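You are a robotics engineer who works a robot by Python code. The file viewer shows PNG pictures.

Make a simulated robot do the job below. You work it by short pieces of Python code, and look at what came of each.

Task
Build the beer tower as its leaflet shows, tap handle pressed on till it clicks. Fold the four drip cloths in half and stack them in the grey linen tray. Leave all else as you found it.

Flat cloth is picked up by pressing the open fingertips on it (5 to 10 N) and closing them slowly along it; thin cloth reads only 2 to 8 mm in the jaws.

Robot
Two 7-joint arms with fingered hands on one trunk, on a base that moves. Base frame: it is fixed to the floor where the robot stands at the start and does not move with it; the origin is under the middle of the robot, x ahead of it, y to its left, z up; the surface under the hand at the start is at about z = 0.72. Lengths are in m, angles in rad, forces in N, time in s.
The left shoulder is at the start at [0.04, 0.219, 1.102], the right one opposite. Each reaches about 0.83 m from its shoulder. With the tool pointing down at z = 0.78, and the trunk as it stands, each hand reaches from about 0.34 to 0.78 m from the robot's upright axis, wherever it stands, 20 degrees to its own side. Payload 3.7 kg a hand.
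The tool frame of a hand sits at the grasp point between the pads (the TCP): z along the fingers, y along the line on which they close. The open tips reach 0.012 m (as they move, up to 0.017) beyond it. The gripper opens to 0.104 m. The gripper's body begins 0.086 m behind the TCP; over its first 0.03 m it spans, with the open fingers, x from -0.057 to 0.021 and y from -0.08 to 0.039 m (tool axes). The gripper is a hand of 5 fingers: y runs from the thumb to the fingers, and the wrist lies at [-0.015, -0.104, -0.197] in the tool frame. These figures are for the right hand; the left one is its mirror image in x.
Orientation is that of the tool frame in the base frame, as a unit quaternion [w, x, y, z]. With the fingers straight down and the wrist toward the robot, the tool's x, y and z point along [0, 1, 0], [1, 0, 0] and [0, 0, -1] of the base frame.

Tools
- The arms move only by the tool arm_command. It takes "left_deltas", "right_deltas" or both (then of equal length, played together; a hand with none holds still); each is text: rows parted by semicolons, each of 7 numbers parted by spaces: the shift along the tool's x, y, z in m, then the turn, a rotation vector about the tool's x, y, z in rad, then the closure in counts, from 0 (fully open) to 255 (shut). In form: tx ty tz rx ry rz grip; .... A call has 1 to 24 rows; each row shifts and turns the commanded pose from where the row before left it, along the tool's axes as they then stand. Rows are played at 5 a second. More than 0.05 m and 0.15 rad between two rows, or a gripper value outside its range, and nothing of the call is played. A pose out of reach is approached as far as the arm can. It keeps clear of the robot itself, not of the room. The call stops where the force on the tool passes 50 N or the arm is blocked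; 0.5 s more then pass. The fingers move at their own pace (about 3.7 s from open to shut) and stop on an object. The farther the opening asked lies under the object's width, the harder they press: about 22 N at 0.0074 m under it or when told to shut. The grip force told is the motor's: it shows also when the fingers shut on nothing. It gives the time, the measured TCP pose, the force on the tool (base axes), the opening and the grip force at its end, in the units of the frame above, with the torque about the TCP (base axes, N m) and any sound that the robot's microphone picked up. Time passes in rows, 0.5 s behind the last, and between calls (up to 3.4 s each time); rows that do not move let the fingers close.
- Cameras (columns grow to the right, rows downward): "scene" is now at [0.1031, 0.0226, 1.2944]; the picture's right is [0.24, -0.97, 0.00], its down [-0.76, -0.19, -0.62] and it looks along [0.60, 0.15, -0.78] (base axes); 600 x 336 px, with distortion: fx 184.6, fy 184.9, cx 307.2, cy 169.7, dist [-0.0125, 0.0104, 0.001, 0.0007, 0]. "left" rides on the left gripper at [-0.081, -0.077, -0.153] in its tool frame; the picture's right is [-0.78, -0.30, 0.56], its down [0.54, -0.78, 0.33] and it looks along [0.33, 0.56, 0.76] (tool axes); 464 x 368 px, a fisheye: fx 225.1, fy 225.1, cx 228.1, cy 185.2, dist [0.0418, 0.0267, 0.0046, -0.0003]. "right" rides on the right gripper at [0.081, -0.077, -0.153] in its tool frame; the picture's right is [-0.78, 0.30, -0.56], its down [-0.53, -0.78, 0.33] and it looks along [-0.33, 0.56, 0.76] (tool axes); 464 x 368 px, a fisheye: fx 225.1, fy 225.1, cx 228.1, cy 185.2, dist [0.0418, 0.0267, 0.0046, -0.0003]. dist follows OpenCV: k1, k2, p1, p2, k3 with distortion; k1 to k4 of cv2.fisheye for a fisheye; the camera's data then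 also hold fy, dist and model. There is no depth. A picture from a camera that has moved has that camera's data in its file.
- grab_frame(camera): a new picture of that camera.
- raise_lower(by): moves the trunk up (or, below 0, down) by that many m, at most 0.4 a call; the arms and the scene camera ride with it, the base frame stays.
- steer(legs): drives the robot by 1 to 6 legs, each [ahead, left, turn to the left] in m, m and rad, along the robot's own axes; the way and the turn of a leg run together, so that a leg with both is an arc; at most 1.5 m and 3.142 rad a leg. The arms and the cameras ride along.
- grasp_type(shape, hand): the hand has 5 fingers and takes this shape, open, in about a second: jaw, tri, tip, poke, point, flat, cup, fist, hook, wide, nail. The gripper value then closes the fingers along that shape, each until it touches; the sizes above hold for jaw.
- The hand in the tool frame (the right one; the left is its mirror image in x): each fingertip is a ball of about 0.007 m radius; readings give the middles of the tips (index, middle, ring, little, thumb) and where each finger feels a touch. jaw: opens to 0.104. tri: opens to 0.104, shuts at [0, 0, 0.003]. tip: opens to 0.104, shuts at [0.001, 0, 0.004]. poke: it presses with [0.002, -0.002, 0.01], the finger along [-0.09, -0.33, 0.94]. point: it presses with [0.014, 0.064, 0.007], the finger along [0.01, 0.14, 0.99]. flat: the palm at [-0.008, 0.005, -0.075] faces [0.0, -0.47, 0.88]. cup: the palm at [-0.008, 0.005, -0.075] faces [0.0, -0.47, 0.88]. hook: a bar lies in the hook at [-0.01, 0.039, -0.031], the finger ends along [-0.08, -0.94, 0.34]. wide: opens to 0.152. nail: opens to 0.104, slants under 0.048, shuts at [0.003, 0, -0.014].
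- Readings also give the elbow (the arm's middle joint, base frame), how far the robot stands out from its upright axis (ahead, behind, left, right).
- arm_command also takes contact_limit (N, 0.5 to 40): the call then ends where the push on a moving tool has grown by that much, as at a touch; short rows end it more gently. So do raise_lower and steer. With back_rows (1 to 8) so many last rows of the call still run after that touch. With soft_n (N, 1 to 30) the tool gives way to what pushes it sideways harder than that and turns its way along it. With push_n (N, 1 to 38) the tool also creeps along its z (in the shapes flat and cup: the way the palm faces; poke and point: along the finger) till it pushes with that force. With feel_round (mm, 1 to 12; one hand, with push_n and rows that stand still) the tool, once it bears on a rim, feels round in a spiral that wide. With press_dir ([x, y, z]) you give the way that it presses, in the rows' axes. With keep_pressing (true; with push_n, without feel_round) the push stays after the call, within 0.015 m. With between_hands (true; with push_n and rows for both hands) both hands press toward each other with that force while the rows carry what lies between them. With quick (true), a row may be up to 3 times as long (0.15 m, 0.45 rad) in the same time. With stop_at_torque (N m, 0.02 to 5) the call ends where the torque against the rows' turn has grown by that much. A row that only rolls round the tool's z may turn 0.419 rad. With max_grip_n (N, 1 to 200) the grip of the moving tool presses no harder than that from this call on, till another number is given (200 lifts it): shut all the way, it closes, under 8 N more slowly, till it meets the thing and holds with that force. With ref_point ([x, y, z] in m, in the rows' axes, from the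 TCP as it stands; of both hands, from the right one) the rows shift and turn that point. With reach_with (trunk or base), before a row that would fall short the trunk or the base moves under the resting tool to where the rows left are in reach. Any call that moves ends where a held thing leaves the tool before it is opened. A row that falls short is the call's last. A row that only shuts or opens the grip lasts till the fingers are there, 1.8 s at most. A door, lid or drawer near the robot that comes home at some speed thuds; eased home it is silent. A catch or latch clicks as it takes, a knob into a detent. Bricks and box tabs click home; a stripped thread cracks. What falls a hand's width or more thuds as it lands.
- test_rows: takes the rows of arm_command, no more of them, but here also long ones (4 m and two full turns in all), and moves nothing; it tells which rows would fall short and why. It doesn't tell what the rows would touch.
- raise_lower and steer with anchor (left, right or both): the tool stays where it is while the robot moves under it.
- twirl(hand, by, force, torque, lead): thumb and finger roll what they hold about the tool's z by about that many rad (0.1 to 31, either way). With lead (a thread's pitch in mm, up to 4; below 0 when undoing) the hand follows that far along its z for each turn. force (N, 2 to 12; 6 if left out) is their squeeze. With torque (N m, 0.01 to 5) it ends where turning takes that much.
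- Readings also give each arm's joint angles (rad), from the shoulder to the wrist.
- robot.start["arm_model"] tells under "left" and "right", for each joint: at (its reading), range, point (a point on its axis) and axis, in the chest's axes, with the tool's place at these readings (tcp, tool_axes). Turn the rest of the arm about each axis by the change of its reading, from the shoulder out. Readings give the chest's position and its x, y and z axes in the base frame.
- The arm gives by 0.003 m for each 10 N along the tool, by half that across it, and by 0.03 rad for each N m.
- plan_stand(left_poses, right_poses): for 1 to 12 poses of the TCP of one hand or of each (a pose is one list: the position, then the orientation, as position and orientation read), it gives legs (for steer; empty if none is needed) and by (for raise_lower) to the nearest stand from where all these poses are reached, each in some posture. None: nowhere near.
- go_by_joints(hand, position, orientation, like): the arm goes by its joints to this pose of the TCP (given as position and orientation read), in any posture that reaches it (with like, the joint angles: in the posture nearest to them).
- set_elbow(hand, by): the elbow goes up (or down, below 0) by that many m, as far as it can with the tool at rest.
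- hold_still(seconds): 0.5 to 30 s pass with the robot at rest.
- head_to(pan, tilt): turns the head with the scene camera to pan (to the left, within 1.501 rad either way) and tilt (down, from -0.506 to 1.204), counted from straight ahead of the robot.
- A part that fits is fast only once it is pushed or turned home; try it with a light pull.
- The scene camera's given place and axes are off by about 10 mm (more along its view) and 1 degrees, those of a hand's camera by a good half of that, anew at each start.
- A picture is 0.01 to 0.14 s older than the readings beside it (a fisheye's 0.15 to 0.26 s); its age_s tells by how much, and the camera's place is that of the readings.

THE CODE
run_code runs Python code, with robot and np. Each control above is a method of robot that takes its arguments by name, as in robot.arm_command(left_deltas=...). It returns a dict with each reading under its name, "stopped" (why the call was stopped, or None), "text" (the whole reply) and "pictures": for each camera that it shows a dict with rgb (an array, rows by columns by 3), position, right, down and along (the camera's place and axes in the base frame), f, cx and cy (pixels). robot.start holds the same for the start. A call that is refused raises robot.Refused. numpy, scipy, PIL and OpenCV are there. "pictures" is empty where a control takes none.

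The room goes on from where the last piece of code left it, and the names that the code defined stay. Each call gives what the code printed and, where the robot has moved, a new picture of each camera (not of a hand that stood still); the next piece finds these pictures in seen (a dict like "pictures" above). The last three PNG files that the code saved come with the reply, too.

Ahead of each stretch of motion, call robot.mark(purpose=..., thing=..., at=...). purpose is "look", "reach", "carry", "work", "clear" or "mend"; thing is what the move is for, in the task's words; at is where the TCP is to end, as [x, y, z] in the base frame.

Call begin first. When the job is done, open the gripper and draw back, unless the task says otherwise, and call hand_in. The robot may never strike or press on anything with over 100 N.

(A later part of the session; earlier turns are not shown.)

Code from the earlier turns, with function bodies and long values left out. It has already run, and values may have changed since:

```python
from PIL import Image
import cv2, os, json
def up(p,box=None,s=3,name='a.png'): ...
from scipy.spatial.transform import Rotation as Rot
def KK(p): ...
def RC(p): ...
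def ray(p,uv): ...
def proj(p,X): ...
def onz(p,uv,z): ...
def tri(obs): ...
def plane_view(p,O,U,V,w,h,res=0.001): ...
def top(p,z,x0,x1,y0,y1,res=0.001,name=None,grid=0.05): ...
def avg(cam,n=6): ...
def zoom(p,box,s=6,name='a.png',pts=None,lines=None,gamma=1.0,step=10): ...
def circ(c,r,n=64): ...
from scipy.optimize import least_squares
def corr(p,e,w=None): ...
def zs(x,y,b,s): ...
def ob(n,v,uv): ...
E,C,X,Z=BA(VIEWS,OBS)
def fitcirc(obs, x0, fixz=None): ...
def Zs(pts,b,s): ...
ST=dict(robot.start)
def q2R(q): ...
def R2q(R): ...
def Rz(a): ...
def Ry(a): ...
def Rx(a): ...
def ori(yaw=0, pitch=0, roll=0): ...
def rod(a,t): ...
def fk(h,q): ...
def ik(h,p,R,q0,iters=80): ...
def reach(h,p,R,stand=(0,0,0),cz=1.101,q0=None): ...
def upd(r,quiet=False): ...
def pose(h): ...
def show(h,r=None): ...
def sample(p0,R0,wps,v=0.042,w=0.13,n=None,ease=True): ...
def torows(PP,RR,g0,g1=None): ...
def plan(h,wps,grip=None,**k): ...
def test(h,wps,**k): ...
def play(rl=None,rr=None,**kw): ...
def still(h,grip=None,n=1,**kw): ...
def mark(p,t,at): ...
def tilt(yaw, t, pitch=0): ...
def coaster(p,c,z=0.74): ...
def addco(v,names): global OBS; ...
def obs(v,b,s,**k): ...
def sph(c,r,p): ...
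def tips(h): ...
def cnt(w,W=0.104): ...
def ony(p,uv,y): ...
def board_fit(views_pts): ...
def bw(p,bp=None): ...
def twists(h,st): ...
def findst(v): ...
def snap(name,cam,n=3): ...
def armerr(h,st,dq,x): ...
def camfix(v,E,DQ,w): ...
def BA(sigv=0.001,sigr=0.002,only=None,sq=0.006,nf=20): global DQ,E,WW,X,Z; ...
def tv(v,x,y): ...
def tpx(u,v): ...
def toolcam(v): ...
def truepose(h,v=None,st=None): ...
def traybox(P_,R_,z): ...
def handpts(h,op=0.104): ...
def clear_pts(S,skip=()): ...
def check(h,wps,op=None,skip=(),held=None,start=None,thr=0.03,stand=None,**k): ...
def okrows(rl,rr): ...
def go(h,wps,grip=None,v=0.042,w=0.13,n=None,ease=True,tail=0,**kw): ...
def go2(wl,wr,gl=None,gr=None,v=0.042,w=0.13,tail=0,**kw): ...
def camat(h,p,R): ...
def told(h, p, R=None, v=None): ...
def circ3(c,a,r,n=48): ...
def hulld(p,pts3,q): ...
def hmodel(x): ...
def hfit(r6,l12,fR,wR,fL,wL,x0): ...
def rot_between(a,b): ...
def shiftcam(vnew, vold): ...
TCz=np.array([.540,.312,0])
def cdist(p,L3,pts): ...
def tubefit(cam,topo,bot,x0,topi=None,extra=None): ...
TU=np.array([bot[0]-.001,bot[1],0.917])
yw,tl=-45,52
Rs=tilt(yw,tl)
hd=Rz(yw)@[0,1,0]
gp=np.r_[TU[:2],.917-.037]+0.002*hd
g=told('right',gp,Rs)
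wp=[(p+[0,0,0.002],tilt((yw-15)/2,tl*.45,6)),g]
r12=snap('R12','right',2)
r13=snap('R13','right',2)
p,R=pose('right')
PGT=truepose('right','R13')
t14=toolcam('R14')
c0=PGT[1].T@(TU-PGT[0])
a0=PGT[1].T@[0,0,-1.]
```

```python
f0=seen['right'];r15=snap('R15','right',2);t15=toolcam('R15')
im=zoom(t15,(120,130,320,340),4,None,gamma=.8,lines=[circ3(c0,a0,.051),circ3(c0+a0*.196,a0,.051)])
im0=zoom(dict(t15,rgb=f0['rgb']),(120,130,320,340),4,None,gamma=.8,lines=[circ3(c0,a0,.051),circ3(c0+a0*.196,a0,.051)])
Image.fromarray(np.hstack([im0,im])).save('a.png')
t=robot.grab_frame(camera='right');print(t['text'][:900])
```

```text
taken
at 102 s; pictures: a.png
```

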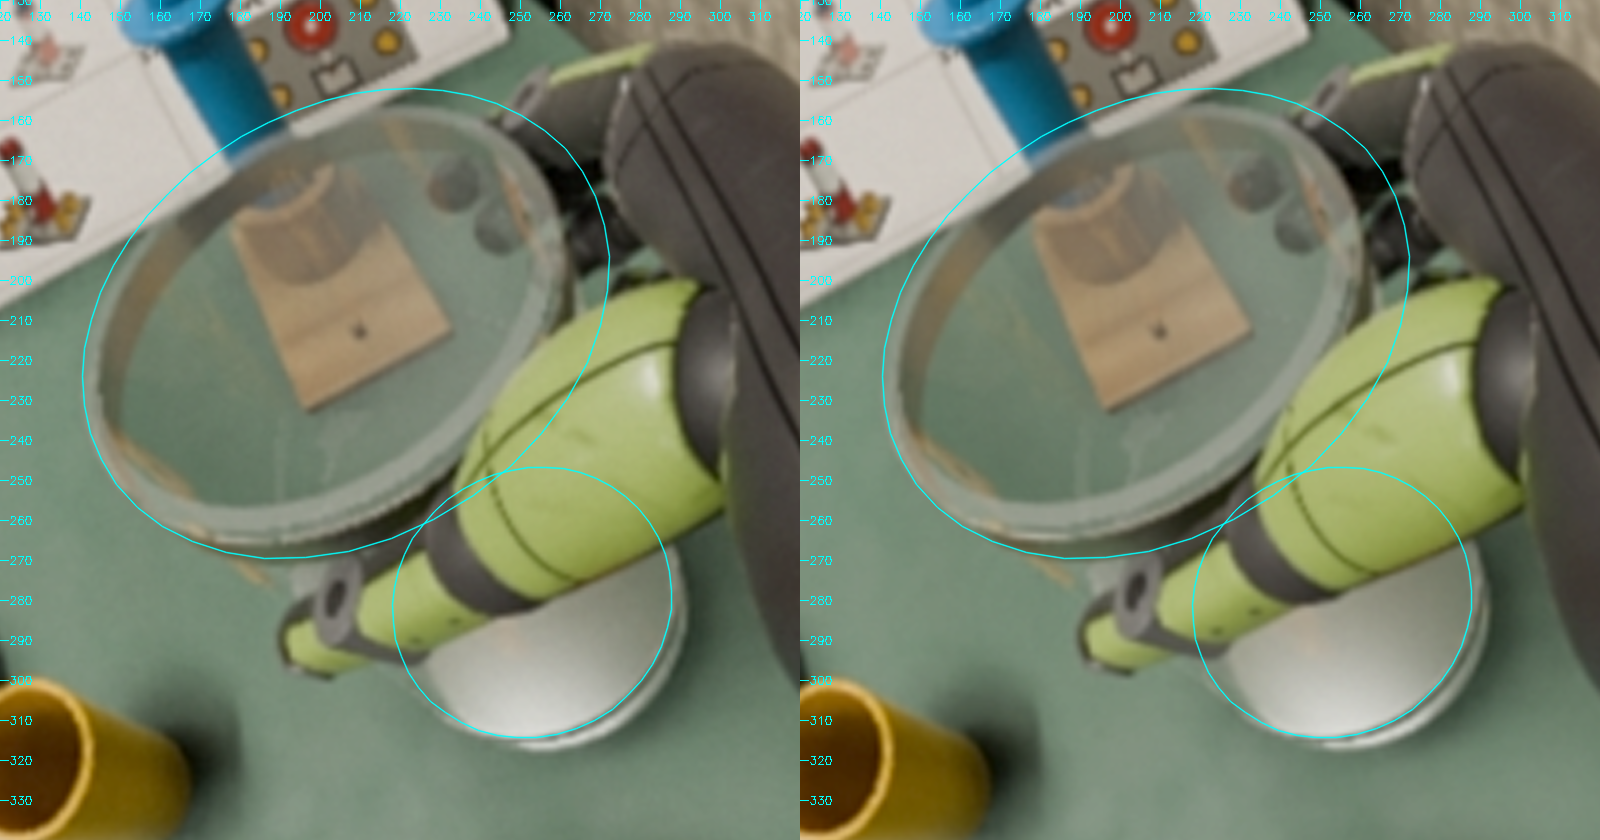

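```python
def tubefit(obs,x0,L=0.195,rt=.0505,extra=None):
    def m(x):
        a=Rot.from_rotvec(x[3:6]).as_matrix()@x0[1];return x[:3],a
    def f(x):
        c,a=m(x);r=[]
        for cam,topo,bot in obs:
            if len(topo): r+=cdist(cam,circ3(c,a,rt,120),topo)
            if len(bot): r+=cdist(cam,circ3(c+a*L,a,.0505,120),bot)
        r.append(x[3:6]@x0[1]*100)
        if extra: r+=extra(c,a)
        return np.array(r)
    s=least_squares(f,np.r_[x0[0],0,0,0],x_scale=[.001]*3+[.02]*3);print(s.x,s.fun.round(1));return m(s.x)
b=(120,130)
c,a=tubefit([(t15,Zs([(88,400),(110,300),(180,208),(300,133),(420,104),(510,127),(566,210),(560,320),(470,450),(350,520),(220,540),(120,490)],b,4),Zs([(686,600),(665,680),(600,735),(530,750),(450,712)],b,4))],(c0,a0))
Pt,Rt=truepose('right','R15');print(c,c0,'axis',Rt@a,'bottom',Pt+Rt@(c+a*.195),'rim above TCP',-(c@a),'axis off TCP',Rt@(c-(c@a)*a))
zoom(t15,(120,130,320,340),4,'a.png',gamma=.8,lines=[circ3(c,a,.0505),circ3(c+a*.195,a,.0505)])
SOCK=np.array([0.5400,0.3125,0.8675])
def held_to(h,c,a,L,target,Ryaw):
    # true tool pose that holds the axis a straight down with the point c+L*a at target
    R=rot_between(Ryaw@a,np.array([0,0,-1.]))@Ryaw;return np.array(target)-R@(c+a*L),R
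tubeheld=np.array([[*q,.011] for L_ in(0.01,.1,.185) for q in circ3(c+a*L_,a,.04,12)])
p,R=pose('right')
W1=held_to('right',c,a,.195,[.51,-.06,.83],tilt(-46,52));W2=held_to('right',c,a,.195,[.53,.10,.895],tilt(-38,52));W3=held_to('right',c,a,.195,SOCK+[0,-.04,.028],tilt(-22,52));W4=held_to('right',c,a,.195,SOCK+[0,0,.018],tilt(-20,52))
wp=[W1,W2,W3,W4]
check('right',wp,skip=('tube',),held=tubeheld,thr=.04);test('right',wp,v=.03,w=.08)
```

```text
[ 0.0293  0.0026 -0.0083  0.0153 -0.0704  0.02  ] [-0.1  0.1  0.8  1.4 -0.5 -1.4 -0.   0.   0.2  0.7 -0.5 -0.9  0.5  0.3  0.5 -0.2  0.2  0. ]
[ 0.0293  0.0026 -0.0083] [ 0.0298  0.0005 -0.0171] axis [-0.0663 -0.0355 -0.9972] bottom [ 0.4987 -0.1007  0.7464] rim above TCP 0.029019659671457077 axis off TCP [ 0.0079  0.0052 -0.0007]
right n 24 ik err 0.0226 q [ 0.65  0.23 -0.85  2.2   0.1  -1.42  1.79] elbow [ 0.31  -0.039  0.96 ] {'held-base': (0.02, 24), 'held-table': (0.022, 0), 'held-handle': (0.036, 24)}
18 right hand would fall short: row 8 (row 8: joint 4 at its end (1 is at the shoulder); short by 0.033 m and 0.017 rad; another posture of the arm reaches the last pose; with reach_with the robot looks for a place from which the rows are in reach)
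right fingertips at the last pose, as now bent (base frame): [[0.586, 0.291, 1.056], [0.582, 0.284, 1.042], [0.573, 0.274, 1.03], [0.565, 0.256, 1.024], [0.483, 0.325, 1.049]]
at 104 s; pictures: scene, a.png
```

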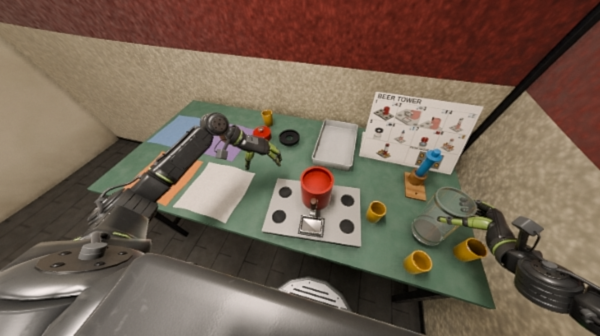

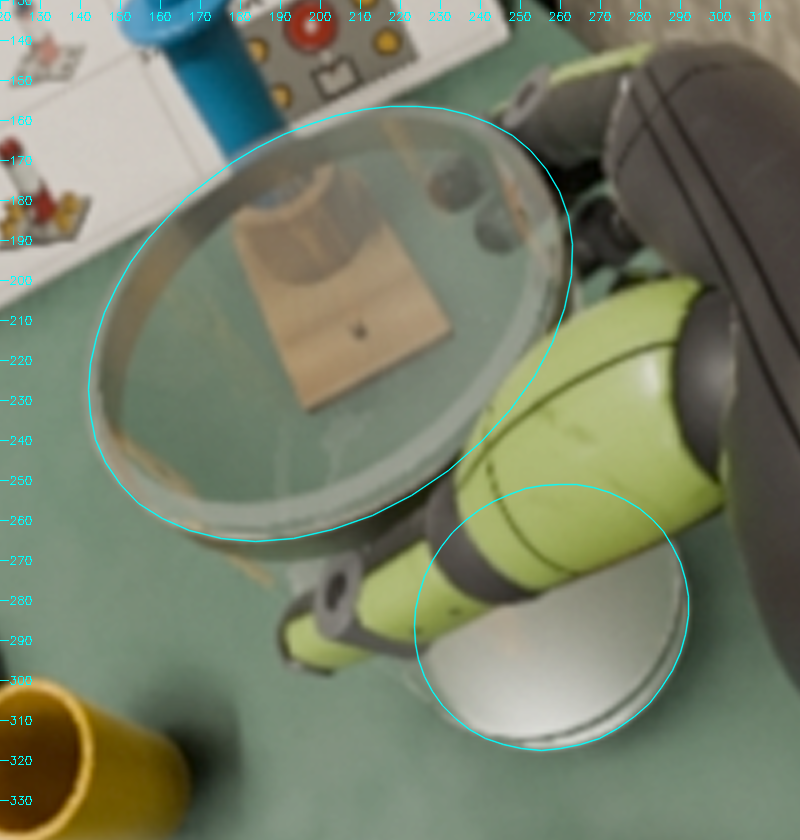

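```python
W0=held_to('right',c,a,.195,[.535,-.085,.79],tilt(-46,52));W1=held_to('right',c,a,.195,[.58,-.02,.845],tilt(-46,52));W2=held_to('right',c,a,.195,[.59,.12,.89],tilt(-38,52));W3=held_to('right',c,a,.195,SOCK+[0.008,-.04,.028],tilt(-22,52));W4=held_to('right',c,a,.195,SOCK+[0,0,.018],tilt(-20,52))
wp=[W0,W1,W2,W3,W4]
check('right',wp,skip=('tube',),held=tubeheld,thr=.05);test('right',wp,v=.03,w=.08)
```

```text
right n 25 ik err 0.0085 q [ 0.62  0.21 -0.82  2.2   0.09 -1.42  1.74] elbow [ 0.304 -0.031  0.954] {'held-base': (0.02, 25), 'held-table': (0.022, 0), 'held-handle': (0.036, 25)}
18 every row is in reach
right fingertips at the last pose, as now bent (base frame): [[0.586, 0.291, 1.056], [0.582, 0.284, 1.042], [0.574, 0.274, 1.03], [0.565, 0.256, 1.024], [0.483, 0.325, 1.049]]
at 106 s; pictures: scene
```

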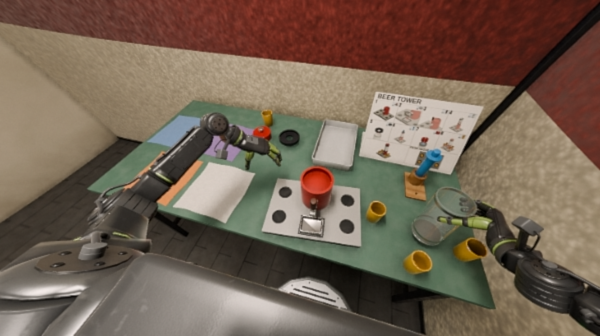

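```python
r=go('right',wp,v=.026,w=.07)
r16=snap('R16','right',2);l16=snap('L16','left',2);s7=snap('S7','scene',2);l16=shiftcam('L16','L12')
Pt,Rt=truepose('right','R16');ln=[Pt+circ3(c,a,.0505)@Rt.T,Pt+circ3(c+a*.195,a,.0505)@Rt.T]
print(Pt+Rt@(c+a*.195)-SOCK,Rt@a)
zoom(r16,(120,130,340,350),4,'a.png',gamma=.8,lines=ln+[circ(SOCK,.06)])
zoom(l16,(170,0,330,110),7,'b.png',gamma=.8,lines=ln+[circ(SOCK,.06)])
zoom(s7,(280,100,370,220),8,'c.png',gamma=.8,lines=ln+[circ(SOCK,.06)])
```

```text
right p [0.5361 0.3038 1.0519] F [-1.6, 0.1, -2.4] T [-0.16, 0.07, -0.18] open 0.0953 gf 22.1 elbow [0.3439, -0.082, 1.014] q [0.857, 0.387, -1.056, 2.208, 0.18, -1.388, 2.049] t 113.6
    right_touch: [[0.0052, 0.0448, 0.0036], [-0.0116, 0.0434, 0.0065], [-0.0268, 0.0394, 0.0029], -, [0.0002, -0.0501, -0.0051]]
    right joints allow a turn about the tool's z of: [1.396, -6.283]
[-0.0006 -0.002   0.0196] [-0.0014 -0.006  -1.    ]
at 115 s; pictures: scene, right, a.png, b.png, c.png
```

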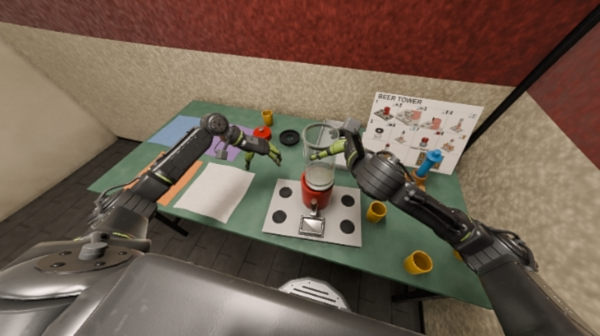

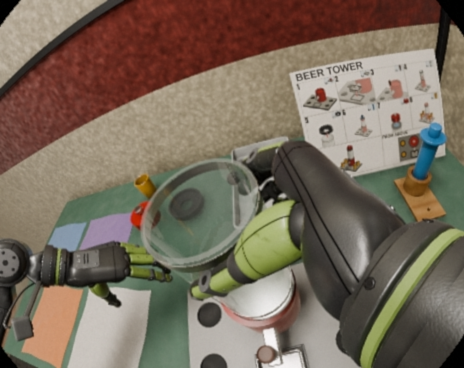

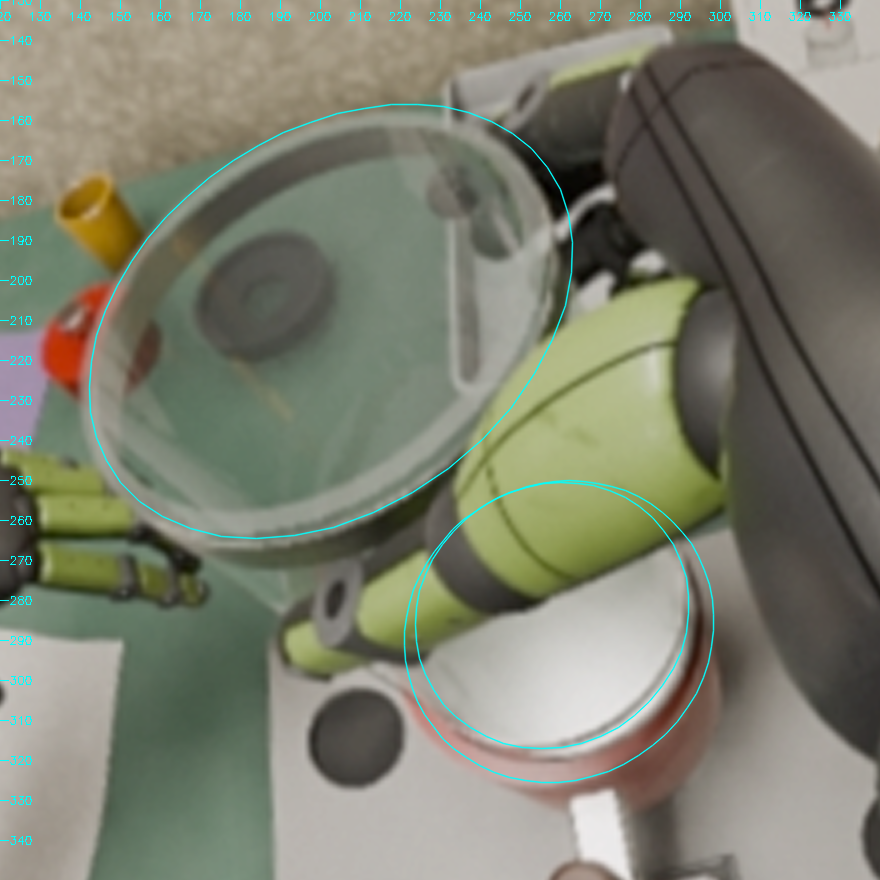

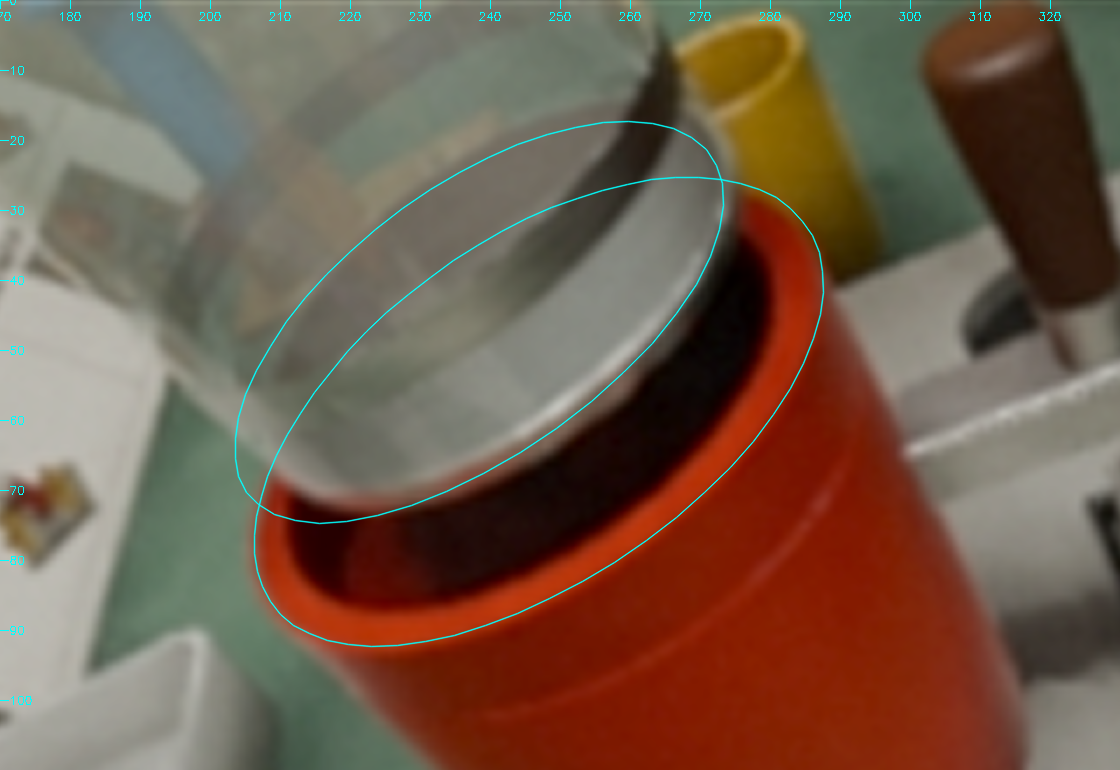

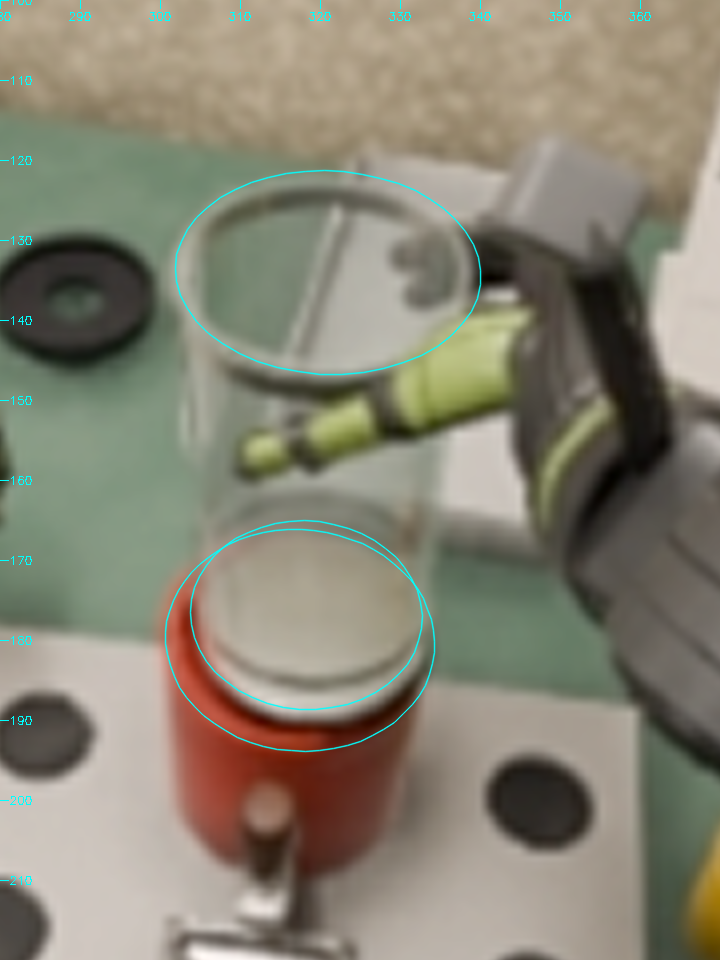

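```python
def addb(v,ns):
    for n in ns.split():
        k='B_2_c_'+n;uv,rad=coaster(C[v],X[k],Z[1]);ob(k,v,uv)
        if abs(rad-.0272)>.0012: print('odd',v,n,rad)
addb('R16','fl');addb('S7','fl nl fr nr');addb('L16','fl nl')
ob('cupD','R16',zs(86,200,(120,130),4));ob('T_w_fr','R16',zs(123,641,(120,130),4));ob('collar','R16',zs(265,295,(120,130),4))
zoom(r16,(280,30,464,230),5,'a.png',pts=proj(r16,np.array(list(X.values()))))
```

```text
at 115 s; pictures: a.png
```

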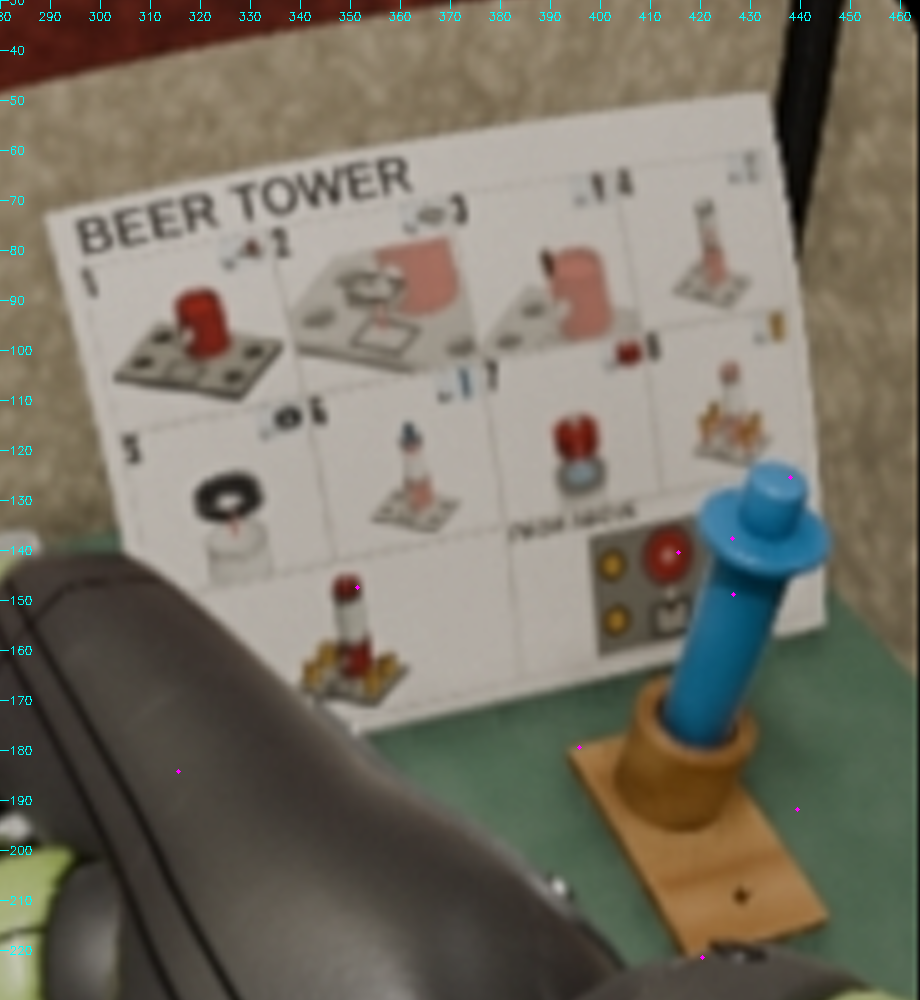

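```python
obs('R16',(280,30),5,leafRed=(668,554),leafTop=(347,588),coreTop=(779,481),standFL=(567,748))
BA(only=['core'],nf=8)
r16,l16,s7=C['R16'],C['L16'],C['S7']
bL=(170,0);bS=(280,100);bR=(120,130)
so=fitcirc([(l16,Zs([(248,560),(275,630),(360,657),(520,615),(680,500),(790,370),(824,280),(800,215)],bL,7)),(s7,Zs([(161,620),(180,690),(240,738),(305,749),(380,725)],bS,8))],[.54,.3125,.8675,.06]);print(so)
si=fitcirc([(l16,Zs([(290,540),(315,592),(385,608),(520,567),(660,467),(748,360),(773,290),(757,240)],bL,7))],[.54,.3125,.8675,.05],so[0][2]);print(si)
cw,aw=tubefit([(r16,Zs([(80,420),(105,320),(175,218),(295,140),(410,109),(500,132),(553,215),(545,330),(460,455),(340,528),(215,547),(115,500)],bR,4),Zs([(697,600),(672,690),(605,745),(530,760),(450,725)],bR,4)),
 (l16,[],Zs([(300,492),(365,510),(480,486),(600,415),(700,300),(738,210),(730,150)],bL,7)),
 (s7,Zs([(178,265),(215,205),(315,181),(420,205),(476,275),(430,350),(325,378),(225,350)],bS,8),Zs([(235,693),(305,719),(375,700),(420,655)],bS,8))],(Pt+Rt@c,Rt@a))
bot=cw+aw*.195;print('bottom',bot,'rel',bot-so[0][:3],'axis',aw)
ln=[circ3(cw,aw,.0505),circ3(bot,aw,.0505),circ(so[0][:3],so[0][3]),circ(si[0][:3],si[0][3])]
zoom(r16,(120,130,340,350),4,'a.png',gamma=.8,lines=ln)
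zoom(l16,(170,0,330,110),7,'b.png',gamma=.8,lines=ln)
zoom(s7,(280,100,370,220),8,'c.png',gamma=.8,lines=ln)
```

```text
cost 98.1 Z [0.7207 0.7405 0.7445] stands [[0.0, -0.0012, 0.0025], [-0.0, 0.0, -0.0]]
scene [ 0.006  -0.     -0.0198 -0.0087 -0.0009  0.0072]
left [ 0.0017 -0.0004 -0.0019 -0.0034  0.0052  0.0106]
right [ 0.0061 -0.      0.0004 -0.002  -0.0004 -0.0044]
{'left': array([-0.0001,  0.0026,  0.0088, -0.0071,  0.0041, -0.0069, -0.0033]), 'right': array([-0.0021,  0.0016,  0.0027,  0.0059, -0.0022, -0.0067, -0.0028])}
S1 [-0.     -0.0001  0.     -0.0005 -0.0001  0.    ]
L1 [ 0.0008 -0.0002 -0.0003 -0.0011  0.0005  0.001 ]
R1 [-0.0001  0.0003  0.0002 -0.0002  0.0004 -0.0006]
L2 [-0.0001 -0.0001 -0.0004  0.0001  0.0007 -0.0002]
L3 [-0.     -0.     -0.0005 -0.0002  0.0001  0.0002]
L5 [-0.0005  0.0003  0.0001 -0.0002 -0.0012  0.002 ]
S3 [ 0.     -0.     -0.0001 -0.0001  0.0001 -0.0002]
R3 [ 0.0003 -0.0004 -0.0002 -0.0008 -0.0008  0.0008]
L6 [ 0.0004 -0.0003 -0.0001  0.0016  0.0005 -0.0001]
L10 [ 0.0002  0.0016 -0.     -0.0012 -0.0001  0.0012]
S4 [-0.      0.0001 -0.      0.0002  0.0001 -0.0001]
R4 [ 0.0004  0.0006 -0.0002  0.0007 -0.0007  0.0003]
L11 [-0.0005  0.0002  0.0003 -0.0002 -0.001  -0.0015]
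R6 [-0.0007 -0.0005  0.0009  0.0003  0.0006 -0.    ]
L12 [ 0.      0.      0.      0.0005  0.0001 -0.0006]
R16 [ 0.0001 -0.0009 -0.0002 -0.0007 -0.0003 -0.0014]
L16 [-0.0002  0.0001 -0.      0.0001  0.0002 -0.0002]
S7 [-0.      0.     -0.0001  0.0001  0.0001 -0.0002]
coreTop [ 0.7349 -0.0952  0.9161] [('S0', 0.4), ('R0', 0.3), ('L6', 0.3), ('R4', 0.1), ('L10', 0.3), ('R16', 0.3)]
(array([0.5405, 0.3136, 0.8696, 0.0609]), 0.55)
(array([0.5402, 0.3124, 0.8696, 0.0517]), 0.63)
[ 0.5389  0.3115  1.0808 -0.0207  0.0148 -0.0001] [-1.1  0.7  0.3  0.4 -1.8 -2.2  0.1  0.1 -0.2  0.2 -0.3 -0.9 -1.2 -0.1  0.7  0.  -0.9  1.2 -0.1 -1.4 -1.7 -0.3  0.3  0.6  0.4 -0.2  0.5  0.7  0.3  0.  -0.2
  0.   0.  -0.2  0.5  0.3 -0. ]
bottom [0.5357 0.3063 0.8859] rel [-0.0048 -0.0074  0.0163] axis [-0.0162 -0.0267 -0.9995]
at 115 s; pictures: a.png, b.png, c.png
```

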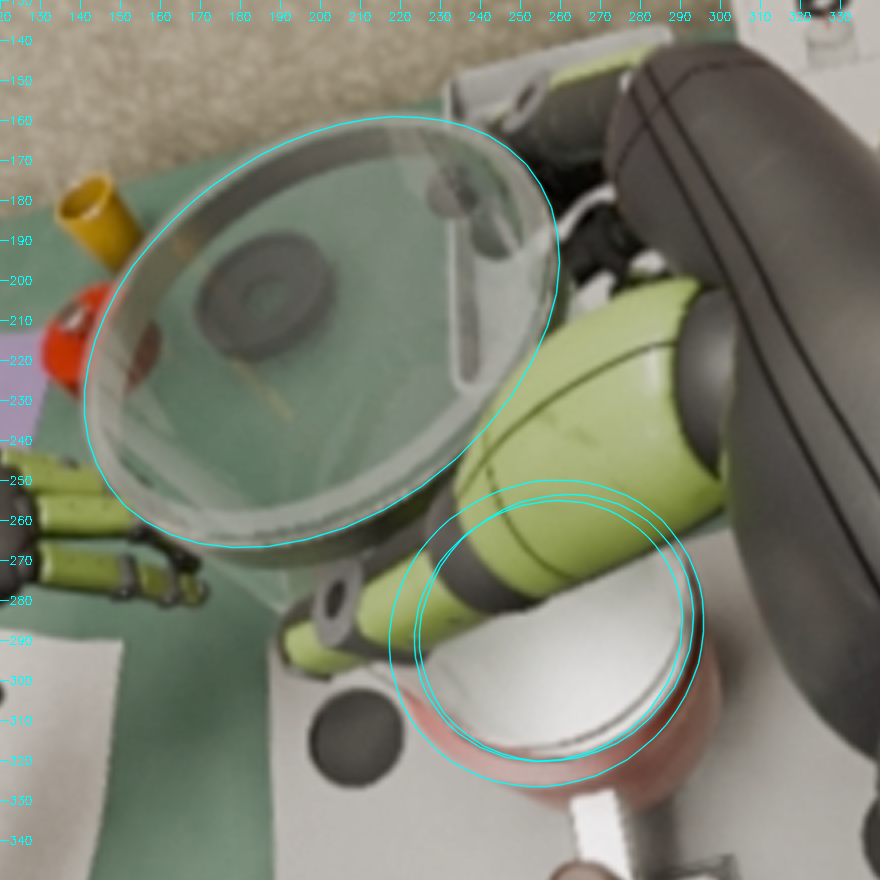

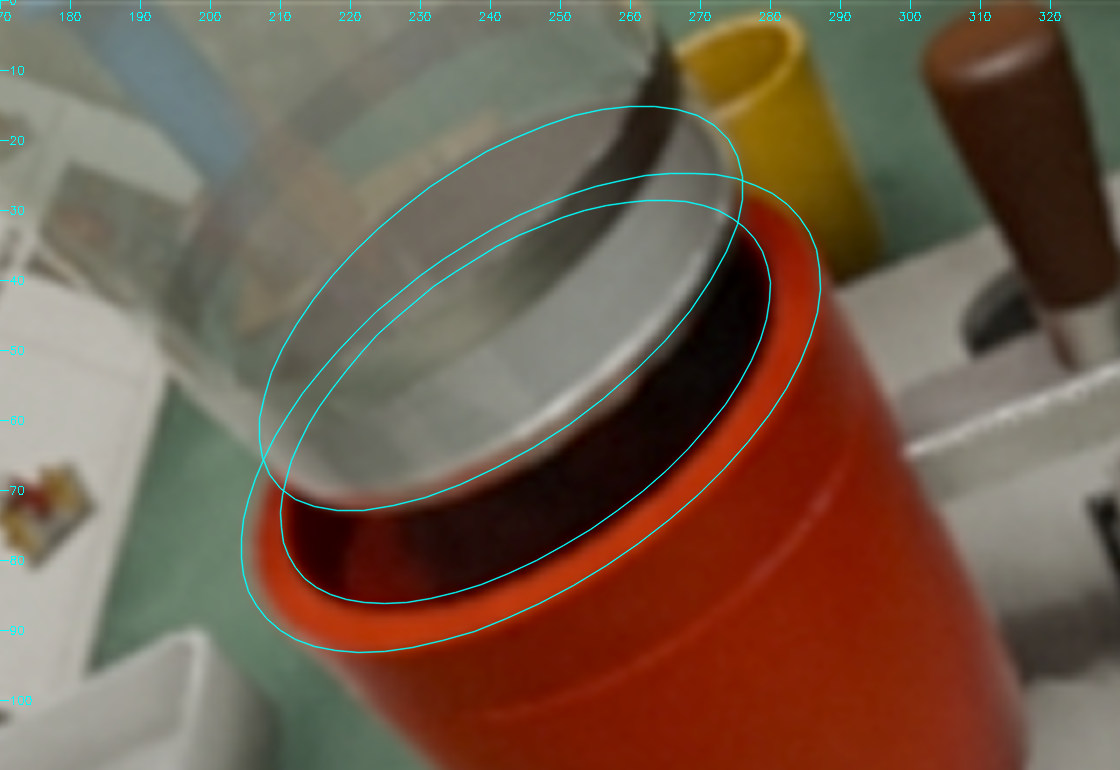

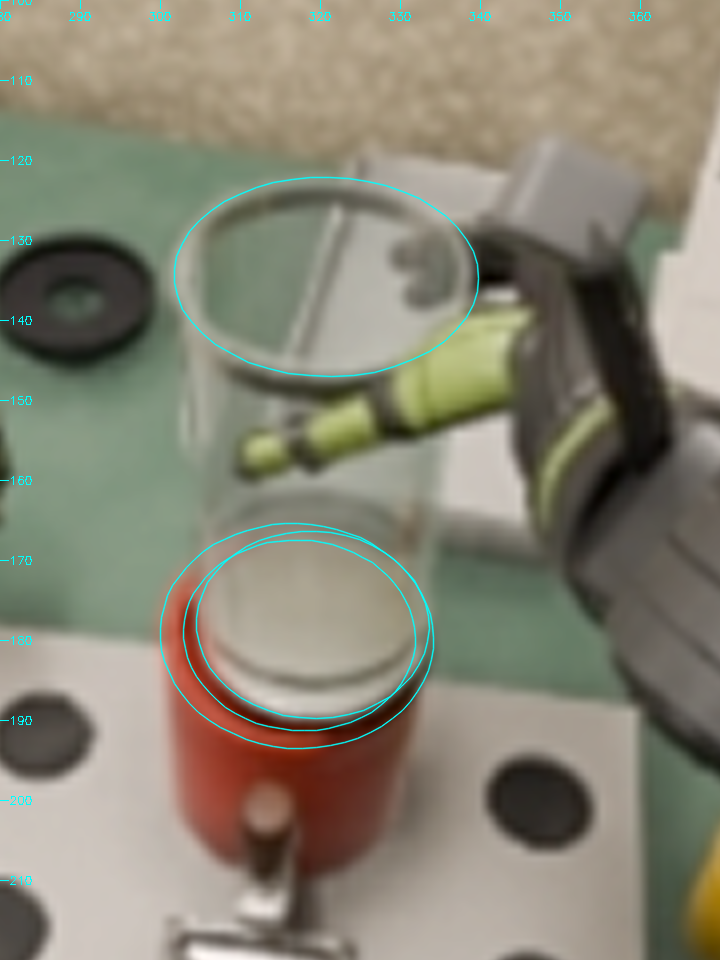

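```python
SOCK=np.array([0.5398,0.3126,0.8685])
Pt,Rt=truepose('right','R16');c=Rt.T@(cw-Pt);a=Rt.T@aw
tg=told('right',*held_to('right',c,a,.195,SOCK+[0,0,.004],Rt),'R16')
r=go('right',[tg],v=.005,w=.02,tail=1)
r17=snap('R17','right',2);l17=snap('L17','left',2);l17=shiftcam('L17','L16');r17=shiftcam('R17','R16');s8=snap('S8','scene',2);s8=shiftcam('S8','S7')
Pt,Rt=truepose('right','R17');ln=[Pt+circ3(c,a,.0505)@Rt.T,Pt+circ3(c+a*.195,a,.0505)@Rt.T,circ(SOCK,.06),circ(SOCK,.0517)]
print(Pt+Rt@(c+a*.195)-SOCK,Rt@a)
zoom(r17,(190,240,330,350),7,'a.png',gamma=.8,lines=ln)
zoom(l17,(180,0,310,105),8,'b.png',gamma=.8)
zoom(s8,(290,150,350,210),14,'c.png',gamma=.8)
```

```text
right p [0.538  0.3057 1.0384] F [-2.0, 0.1, -2.1] T [-0.2, 0.11, -0.19] open 0.0953 gf 22.2 elbow [0.333, -0.085, 1.002] q [0.803, 0.4, -1.07, 2.192, 0.113, -1.311, 2.066] t 118.1
    right_touch: [[0.0051, 0.0445, 0.0041], [-0.0107, 0.0442, 0.0059], [-0.0272, 0.0393, 0.003], -, [-0.0004, -0.0495, -0.0048]]
    right joints allow a turn about the tool's z of: [1.396, -6.109]
[0.001  0.0005 0.0042] [ 0.0027  0.0027 -1.    ]
at 119 s; pictures: scene, right, a.png, b.png, c.png
```

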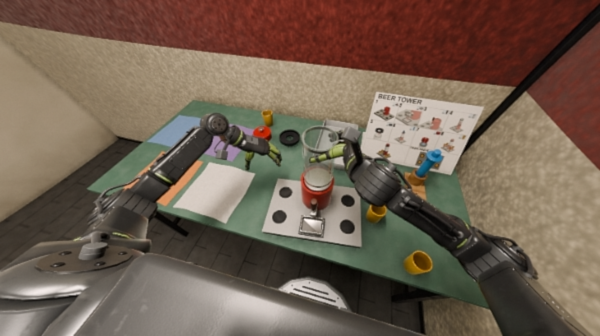

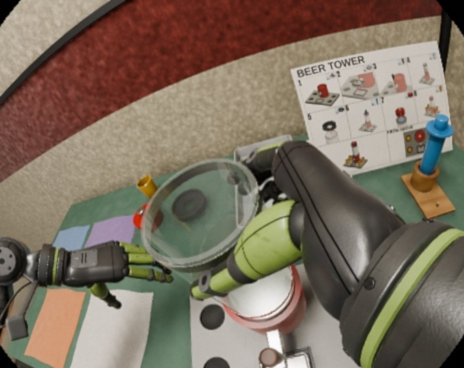

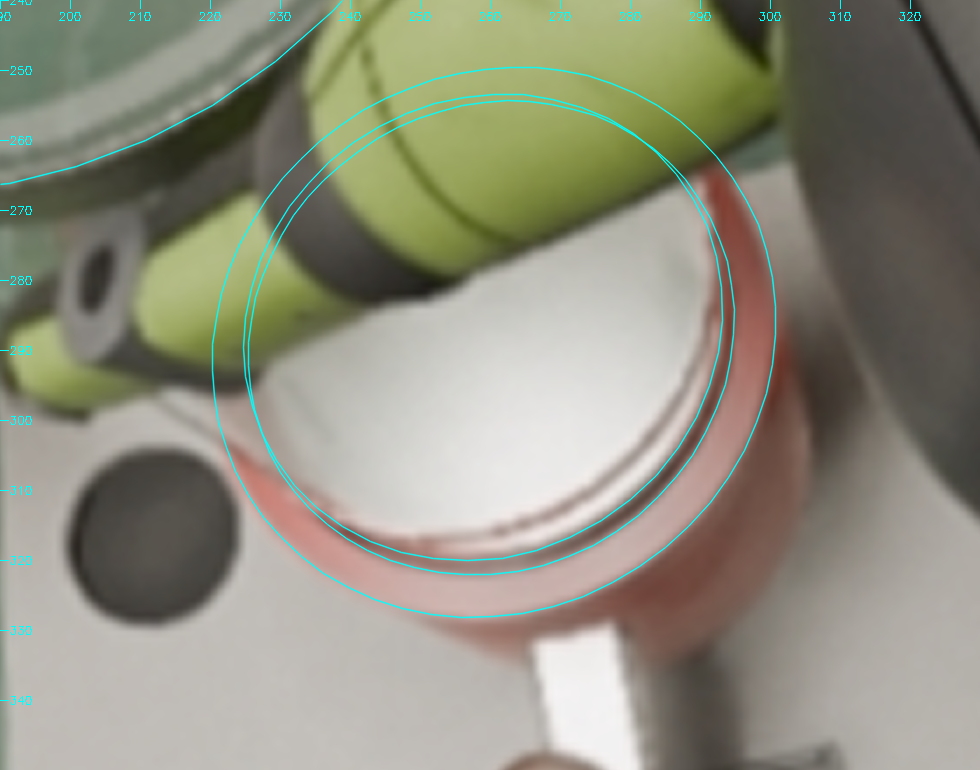

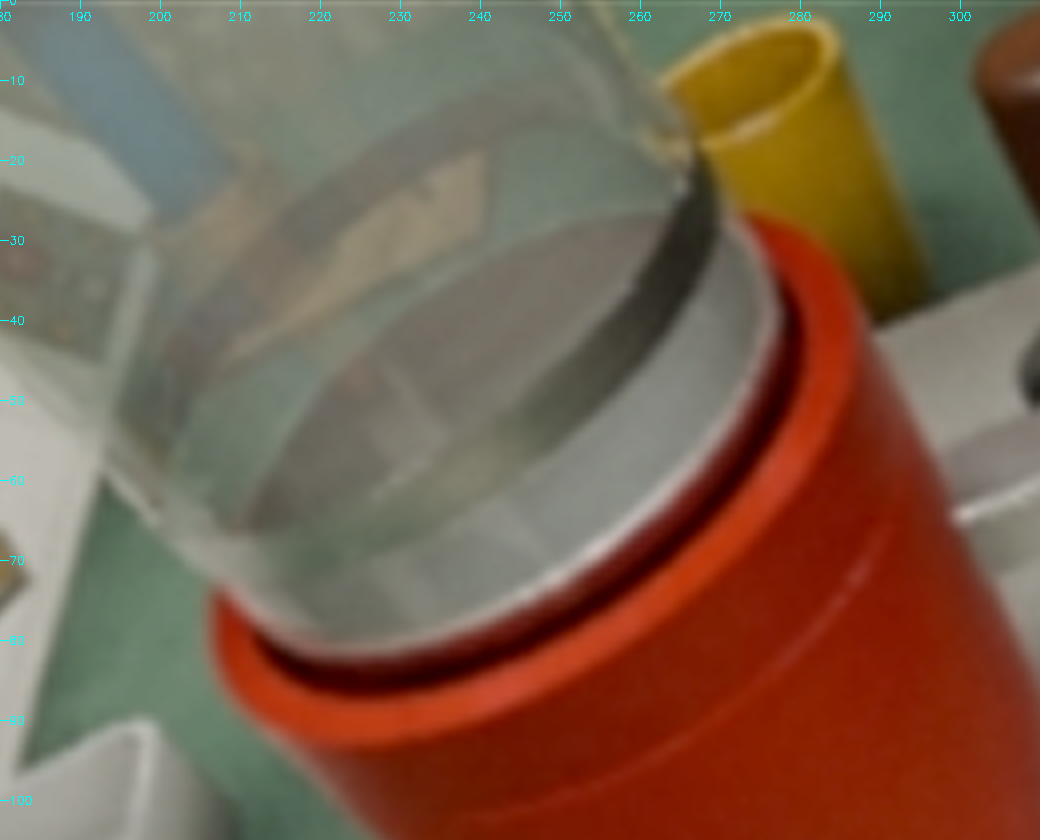

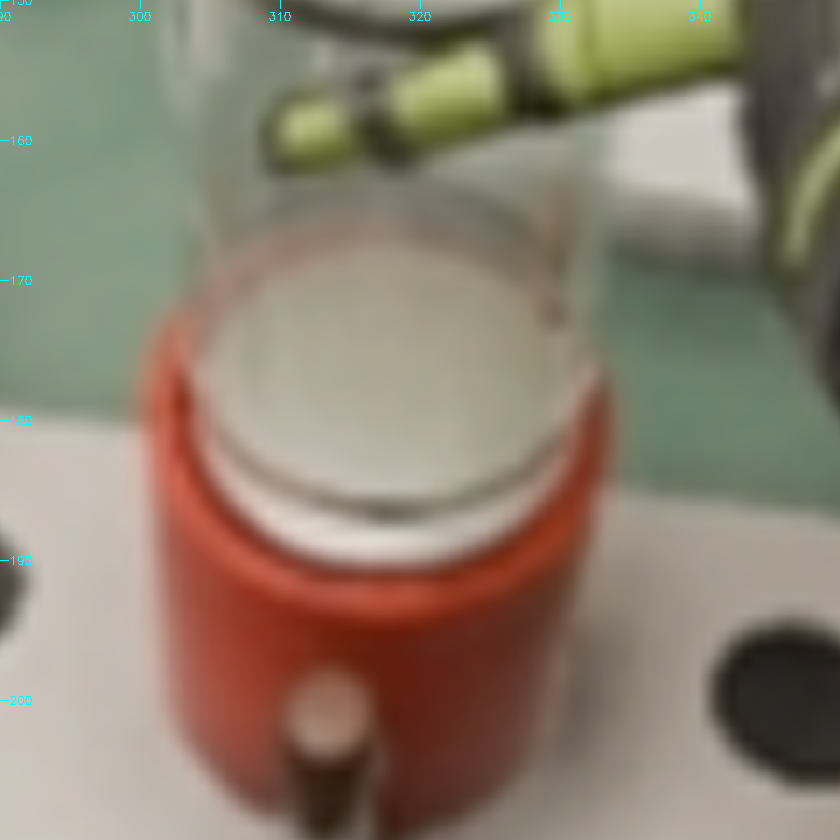

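```python
p,R=pose('right')
r=go('right',[(p+[-0.0005,0,-0.034],None)],v=0.003,contact_limit=6,ease=False)
print(pose('right')[0]-p)
l18=snap('L18','left',2);l18=shiftcam('L18','L16')
zoom(l18,(180,0,310,105),8,'b.png',gamma=.8)
```

```text
STOPPED: stopped in row 6 (right hand): the force on the tool changed by as much as was asked; the commanded pose now lies on the row's line, as far along as the tool got
right p [0.538  0.3059 1.0296] F [0.2, 0.4, -1.1] T [-0.06, -0.1, -0.02] open 0.0945 gf 22.1 elbow [0.327, -0.0858, 0.9971] q [0.778, 0.401, -1.073, 2.183, 0.089, -1.29, 2.065] t 122.7
    right_touch: [[0.0066, 0.0452, 0.004], [-0.0113, 0.0431, 0.0069], [-0.0258, 0.039, 0.0025], -, [-0.0003, -0.0512, -0.0048]]
    right joints allow a turn about the tool's z of: [1.396, -6.109]
    stopped in row 6 (right hand): the force on the tool changed by as much as was asked; the commanded pose now lies on the row's line, as far along as the tool got
[ 0.      0.0002 -0.0088]
at 123 s; pictures: scene, right, b.png
```

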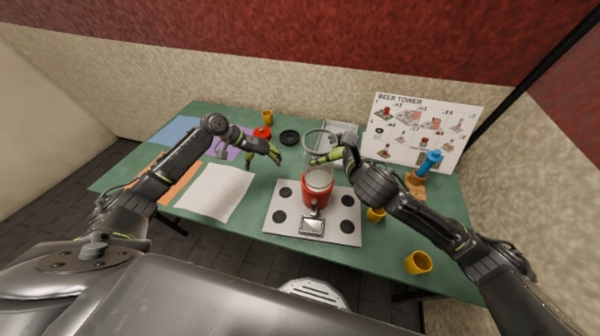

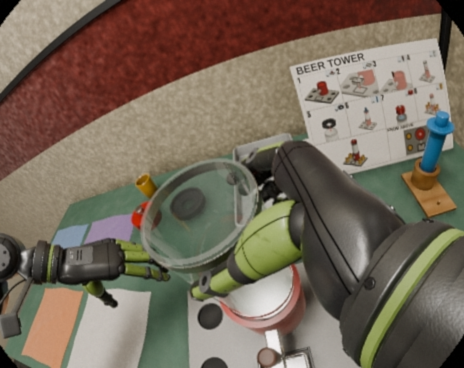

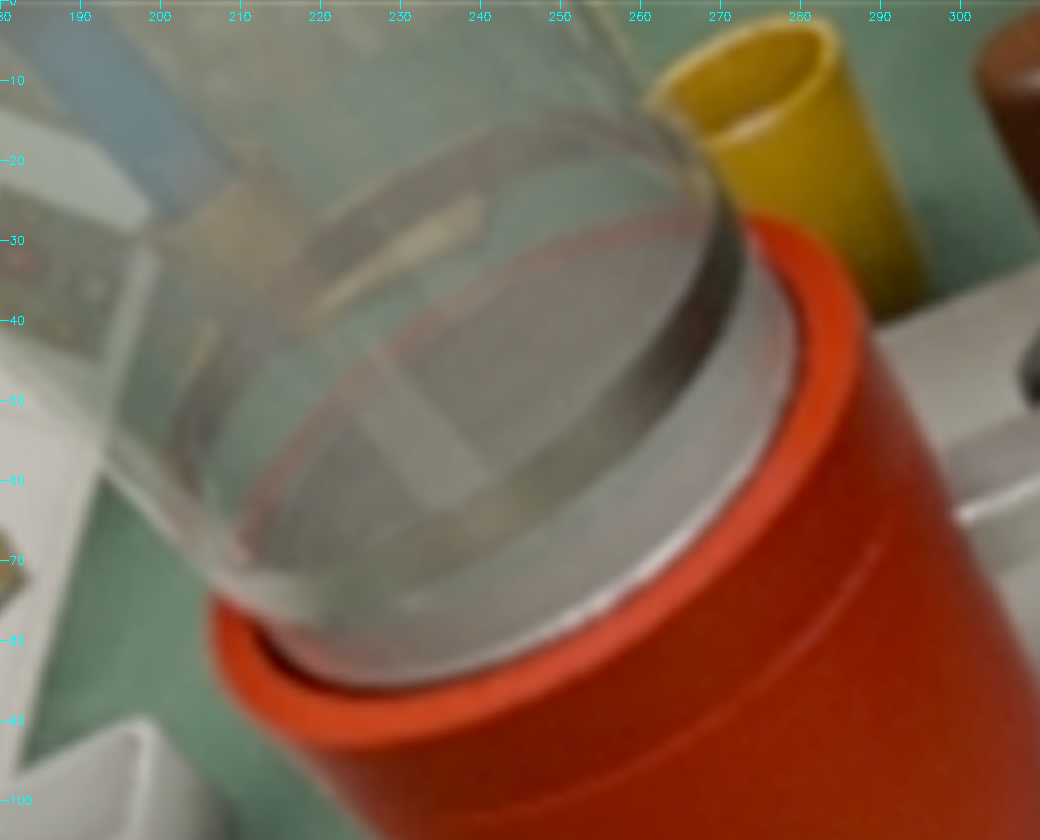

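```python
p,R=pose('right')
r=go('right',[(p+[0.0018,0,0],None),(p+[0.0018,0,-0.026],None)],v=0.003,contact_limit=7,ease=False)
print(pose('right')[0]-p)
l18=snap('L18','left',2);l18=shiftcam('L18','L16')
zoom(l18,(180,0,310,105),8,'b.png',gamma=.8)
```

```text
STOPPED: stopped in row 6 (right hand): the force on the tool changed by as much as was asked; the commanded pose now lies on the row's line, as far along as the tool got
right p [0.5394 0.3064 1.029 ] F [-0.4, 0.7, -0.4] T [-0.06, -0.02, 0.01] open 0.0948 gf 22.4 elbow [0.3271, -0.0854, 0.9972] q [0.777, 0.4, -1.072, 2.176, 0.087, -1.283, 2.059] t 126.9
    right_touch: [[0.0063, 0.0447, 0.0039], [-0.0111, 0.0429, 0.0063], [-0.026, 0.0389, 0.003], -, [0.0014, -0.0505, -0.0051]]
    right joints allow a turn about the tool's z of: [1.571, -6.109]
    stopped in row 6 (right hand): the force on the tool changed by as much as was asked; the commanded pose now lies on the row's line, as far along as the tool got
[ 0.0014  0.0005 -0.0006]
at 127 s; pictures: scene, b.png
```

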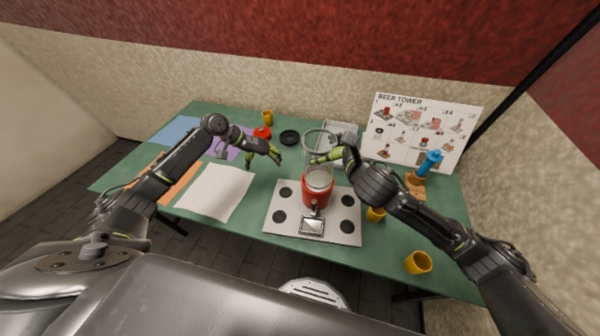

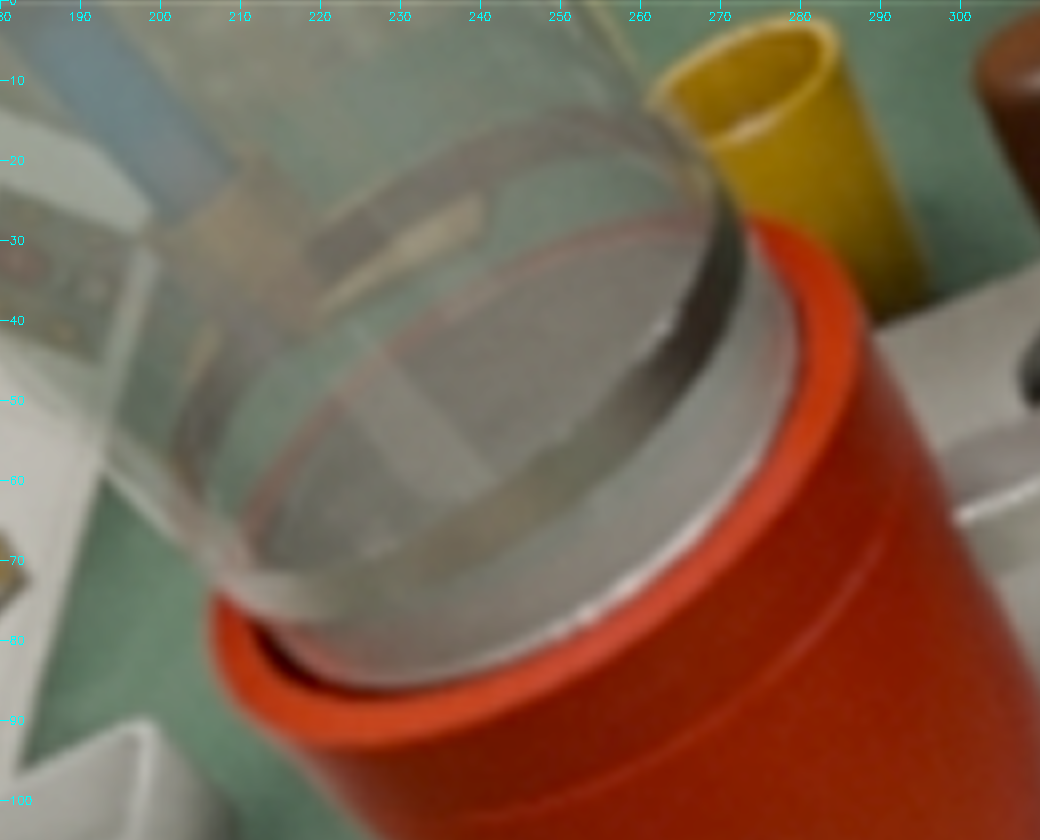

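```python
r18=snap('R18','right',3);r18=shiftcam('R18','R16');s9=snap('S9','scene',3);s9=shiftcam('S9','S7')
def topc(p,cn,half=0.075,res=0.0002,rs=(.0505,),name=None,gamma=1.):
    im=plane_view(p,[cn[0]+half,cn[1]+half,cn[2]],[0,-1,0],[-1,0,0],2*half,2*half,res).copy()
    if gamma!=1: im=(255*(im/255.)**gamma).astype(np.uint8)
    n=int(half/res)
    for rr in rs:
        for t in np.linspace(0,2*np.pi,48,endpoint=False): cv2.circle(im,(int(round(n+rr/res*np.cos(t))),int(round(n+rr/res*np.sin(t)))),1,(0,255,255),-1)
    cv2.circle(im,(n,n),2,(255,0,255),-1)
    if name: Image.fromarray(im).save(name)
    return im
Image.fromarray(np.hstack([topc(l18,SOCK,rs=(.051,.06)),topc(r18,SOCK,rs=(.051,.06))])).save('a.png')
Image.fromarray(np.hstack([topc(l17,SOCK,rs=(.051,.06)),topc(s9,SOCK,rs=(.051,.06))])).save('b.png')
```

```text
at 130 s; pictures: a.png, b.png
```

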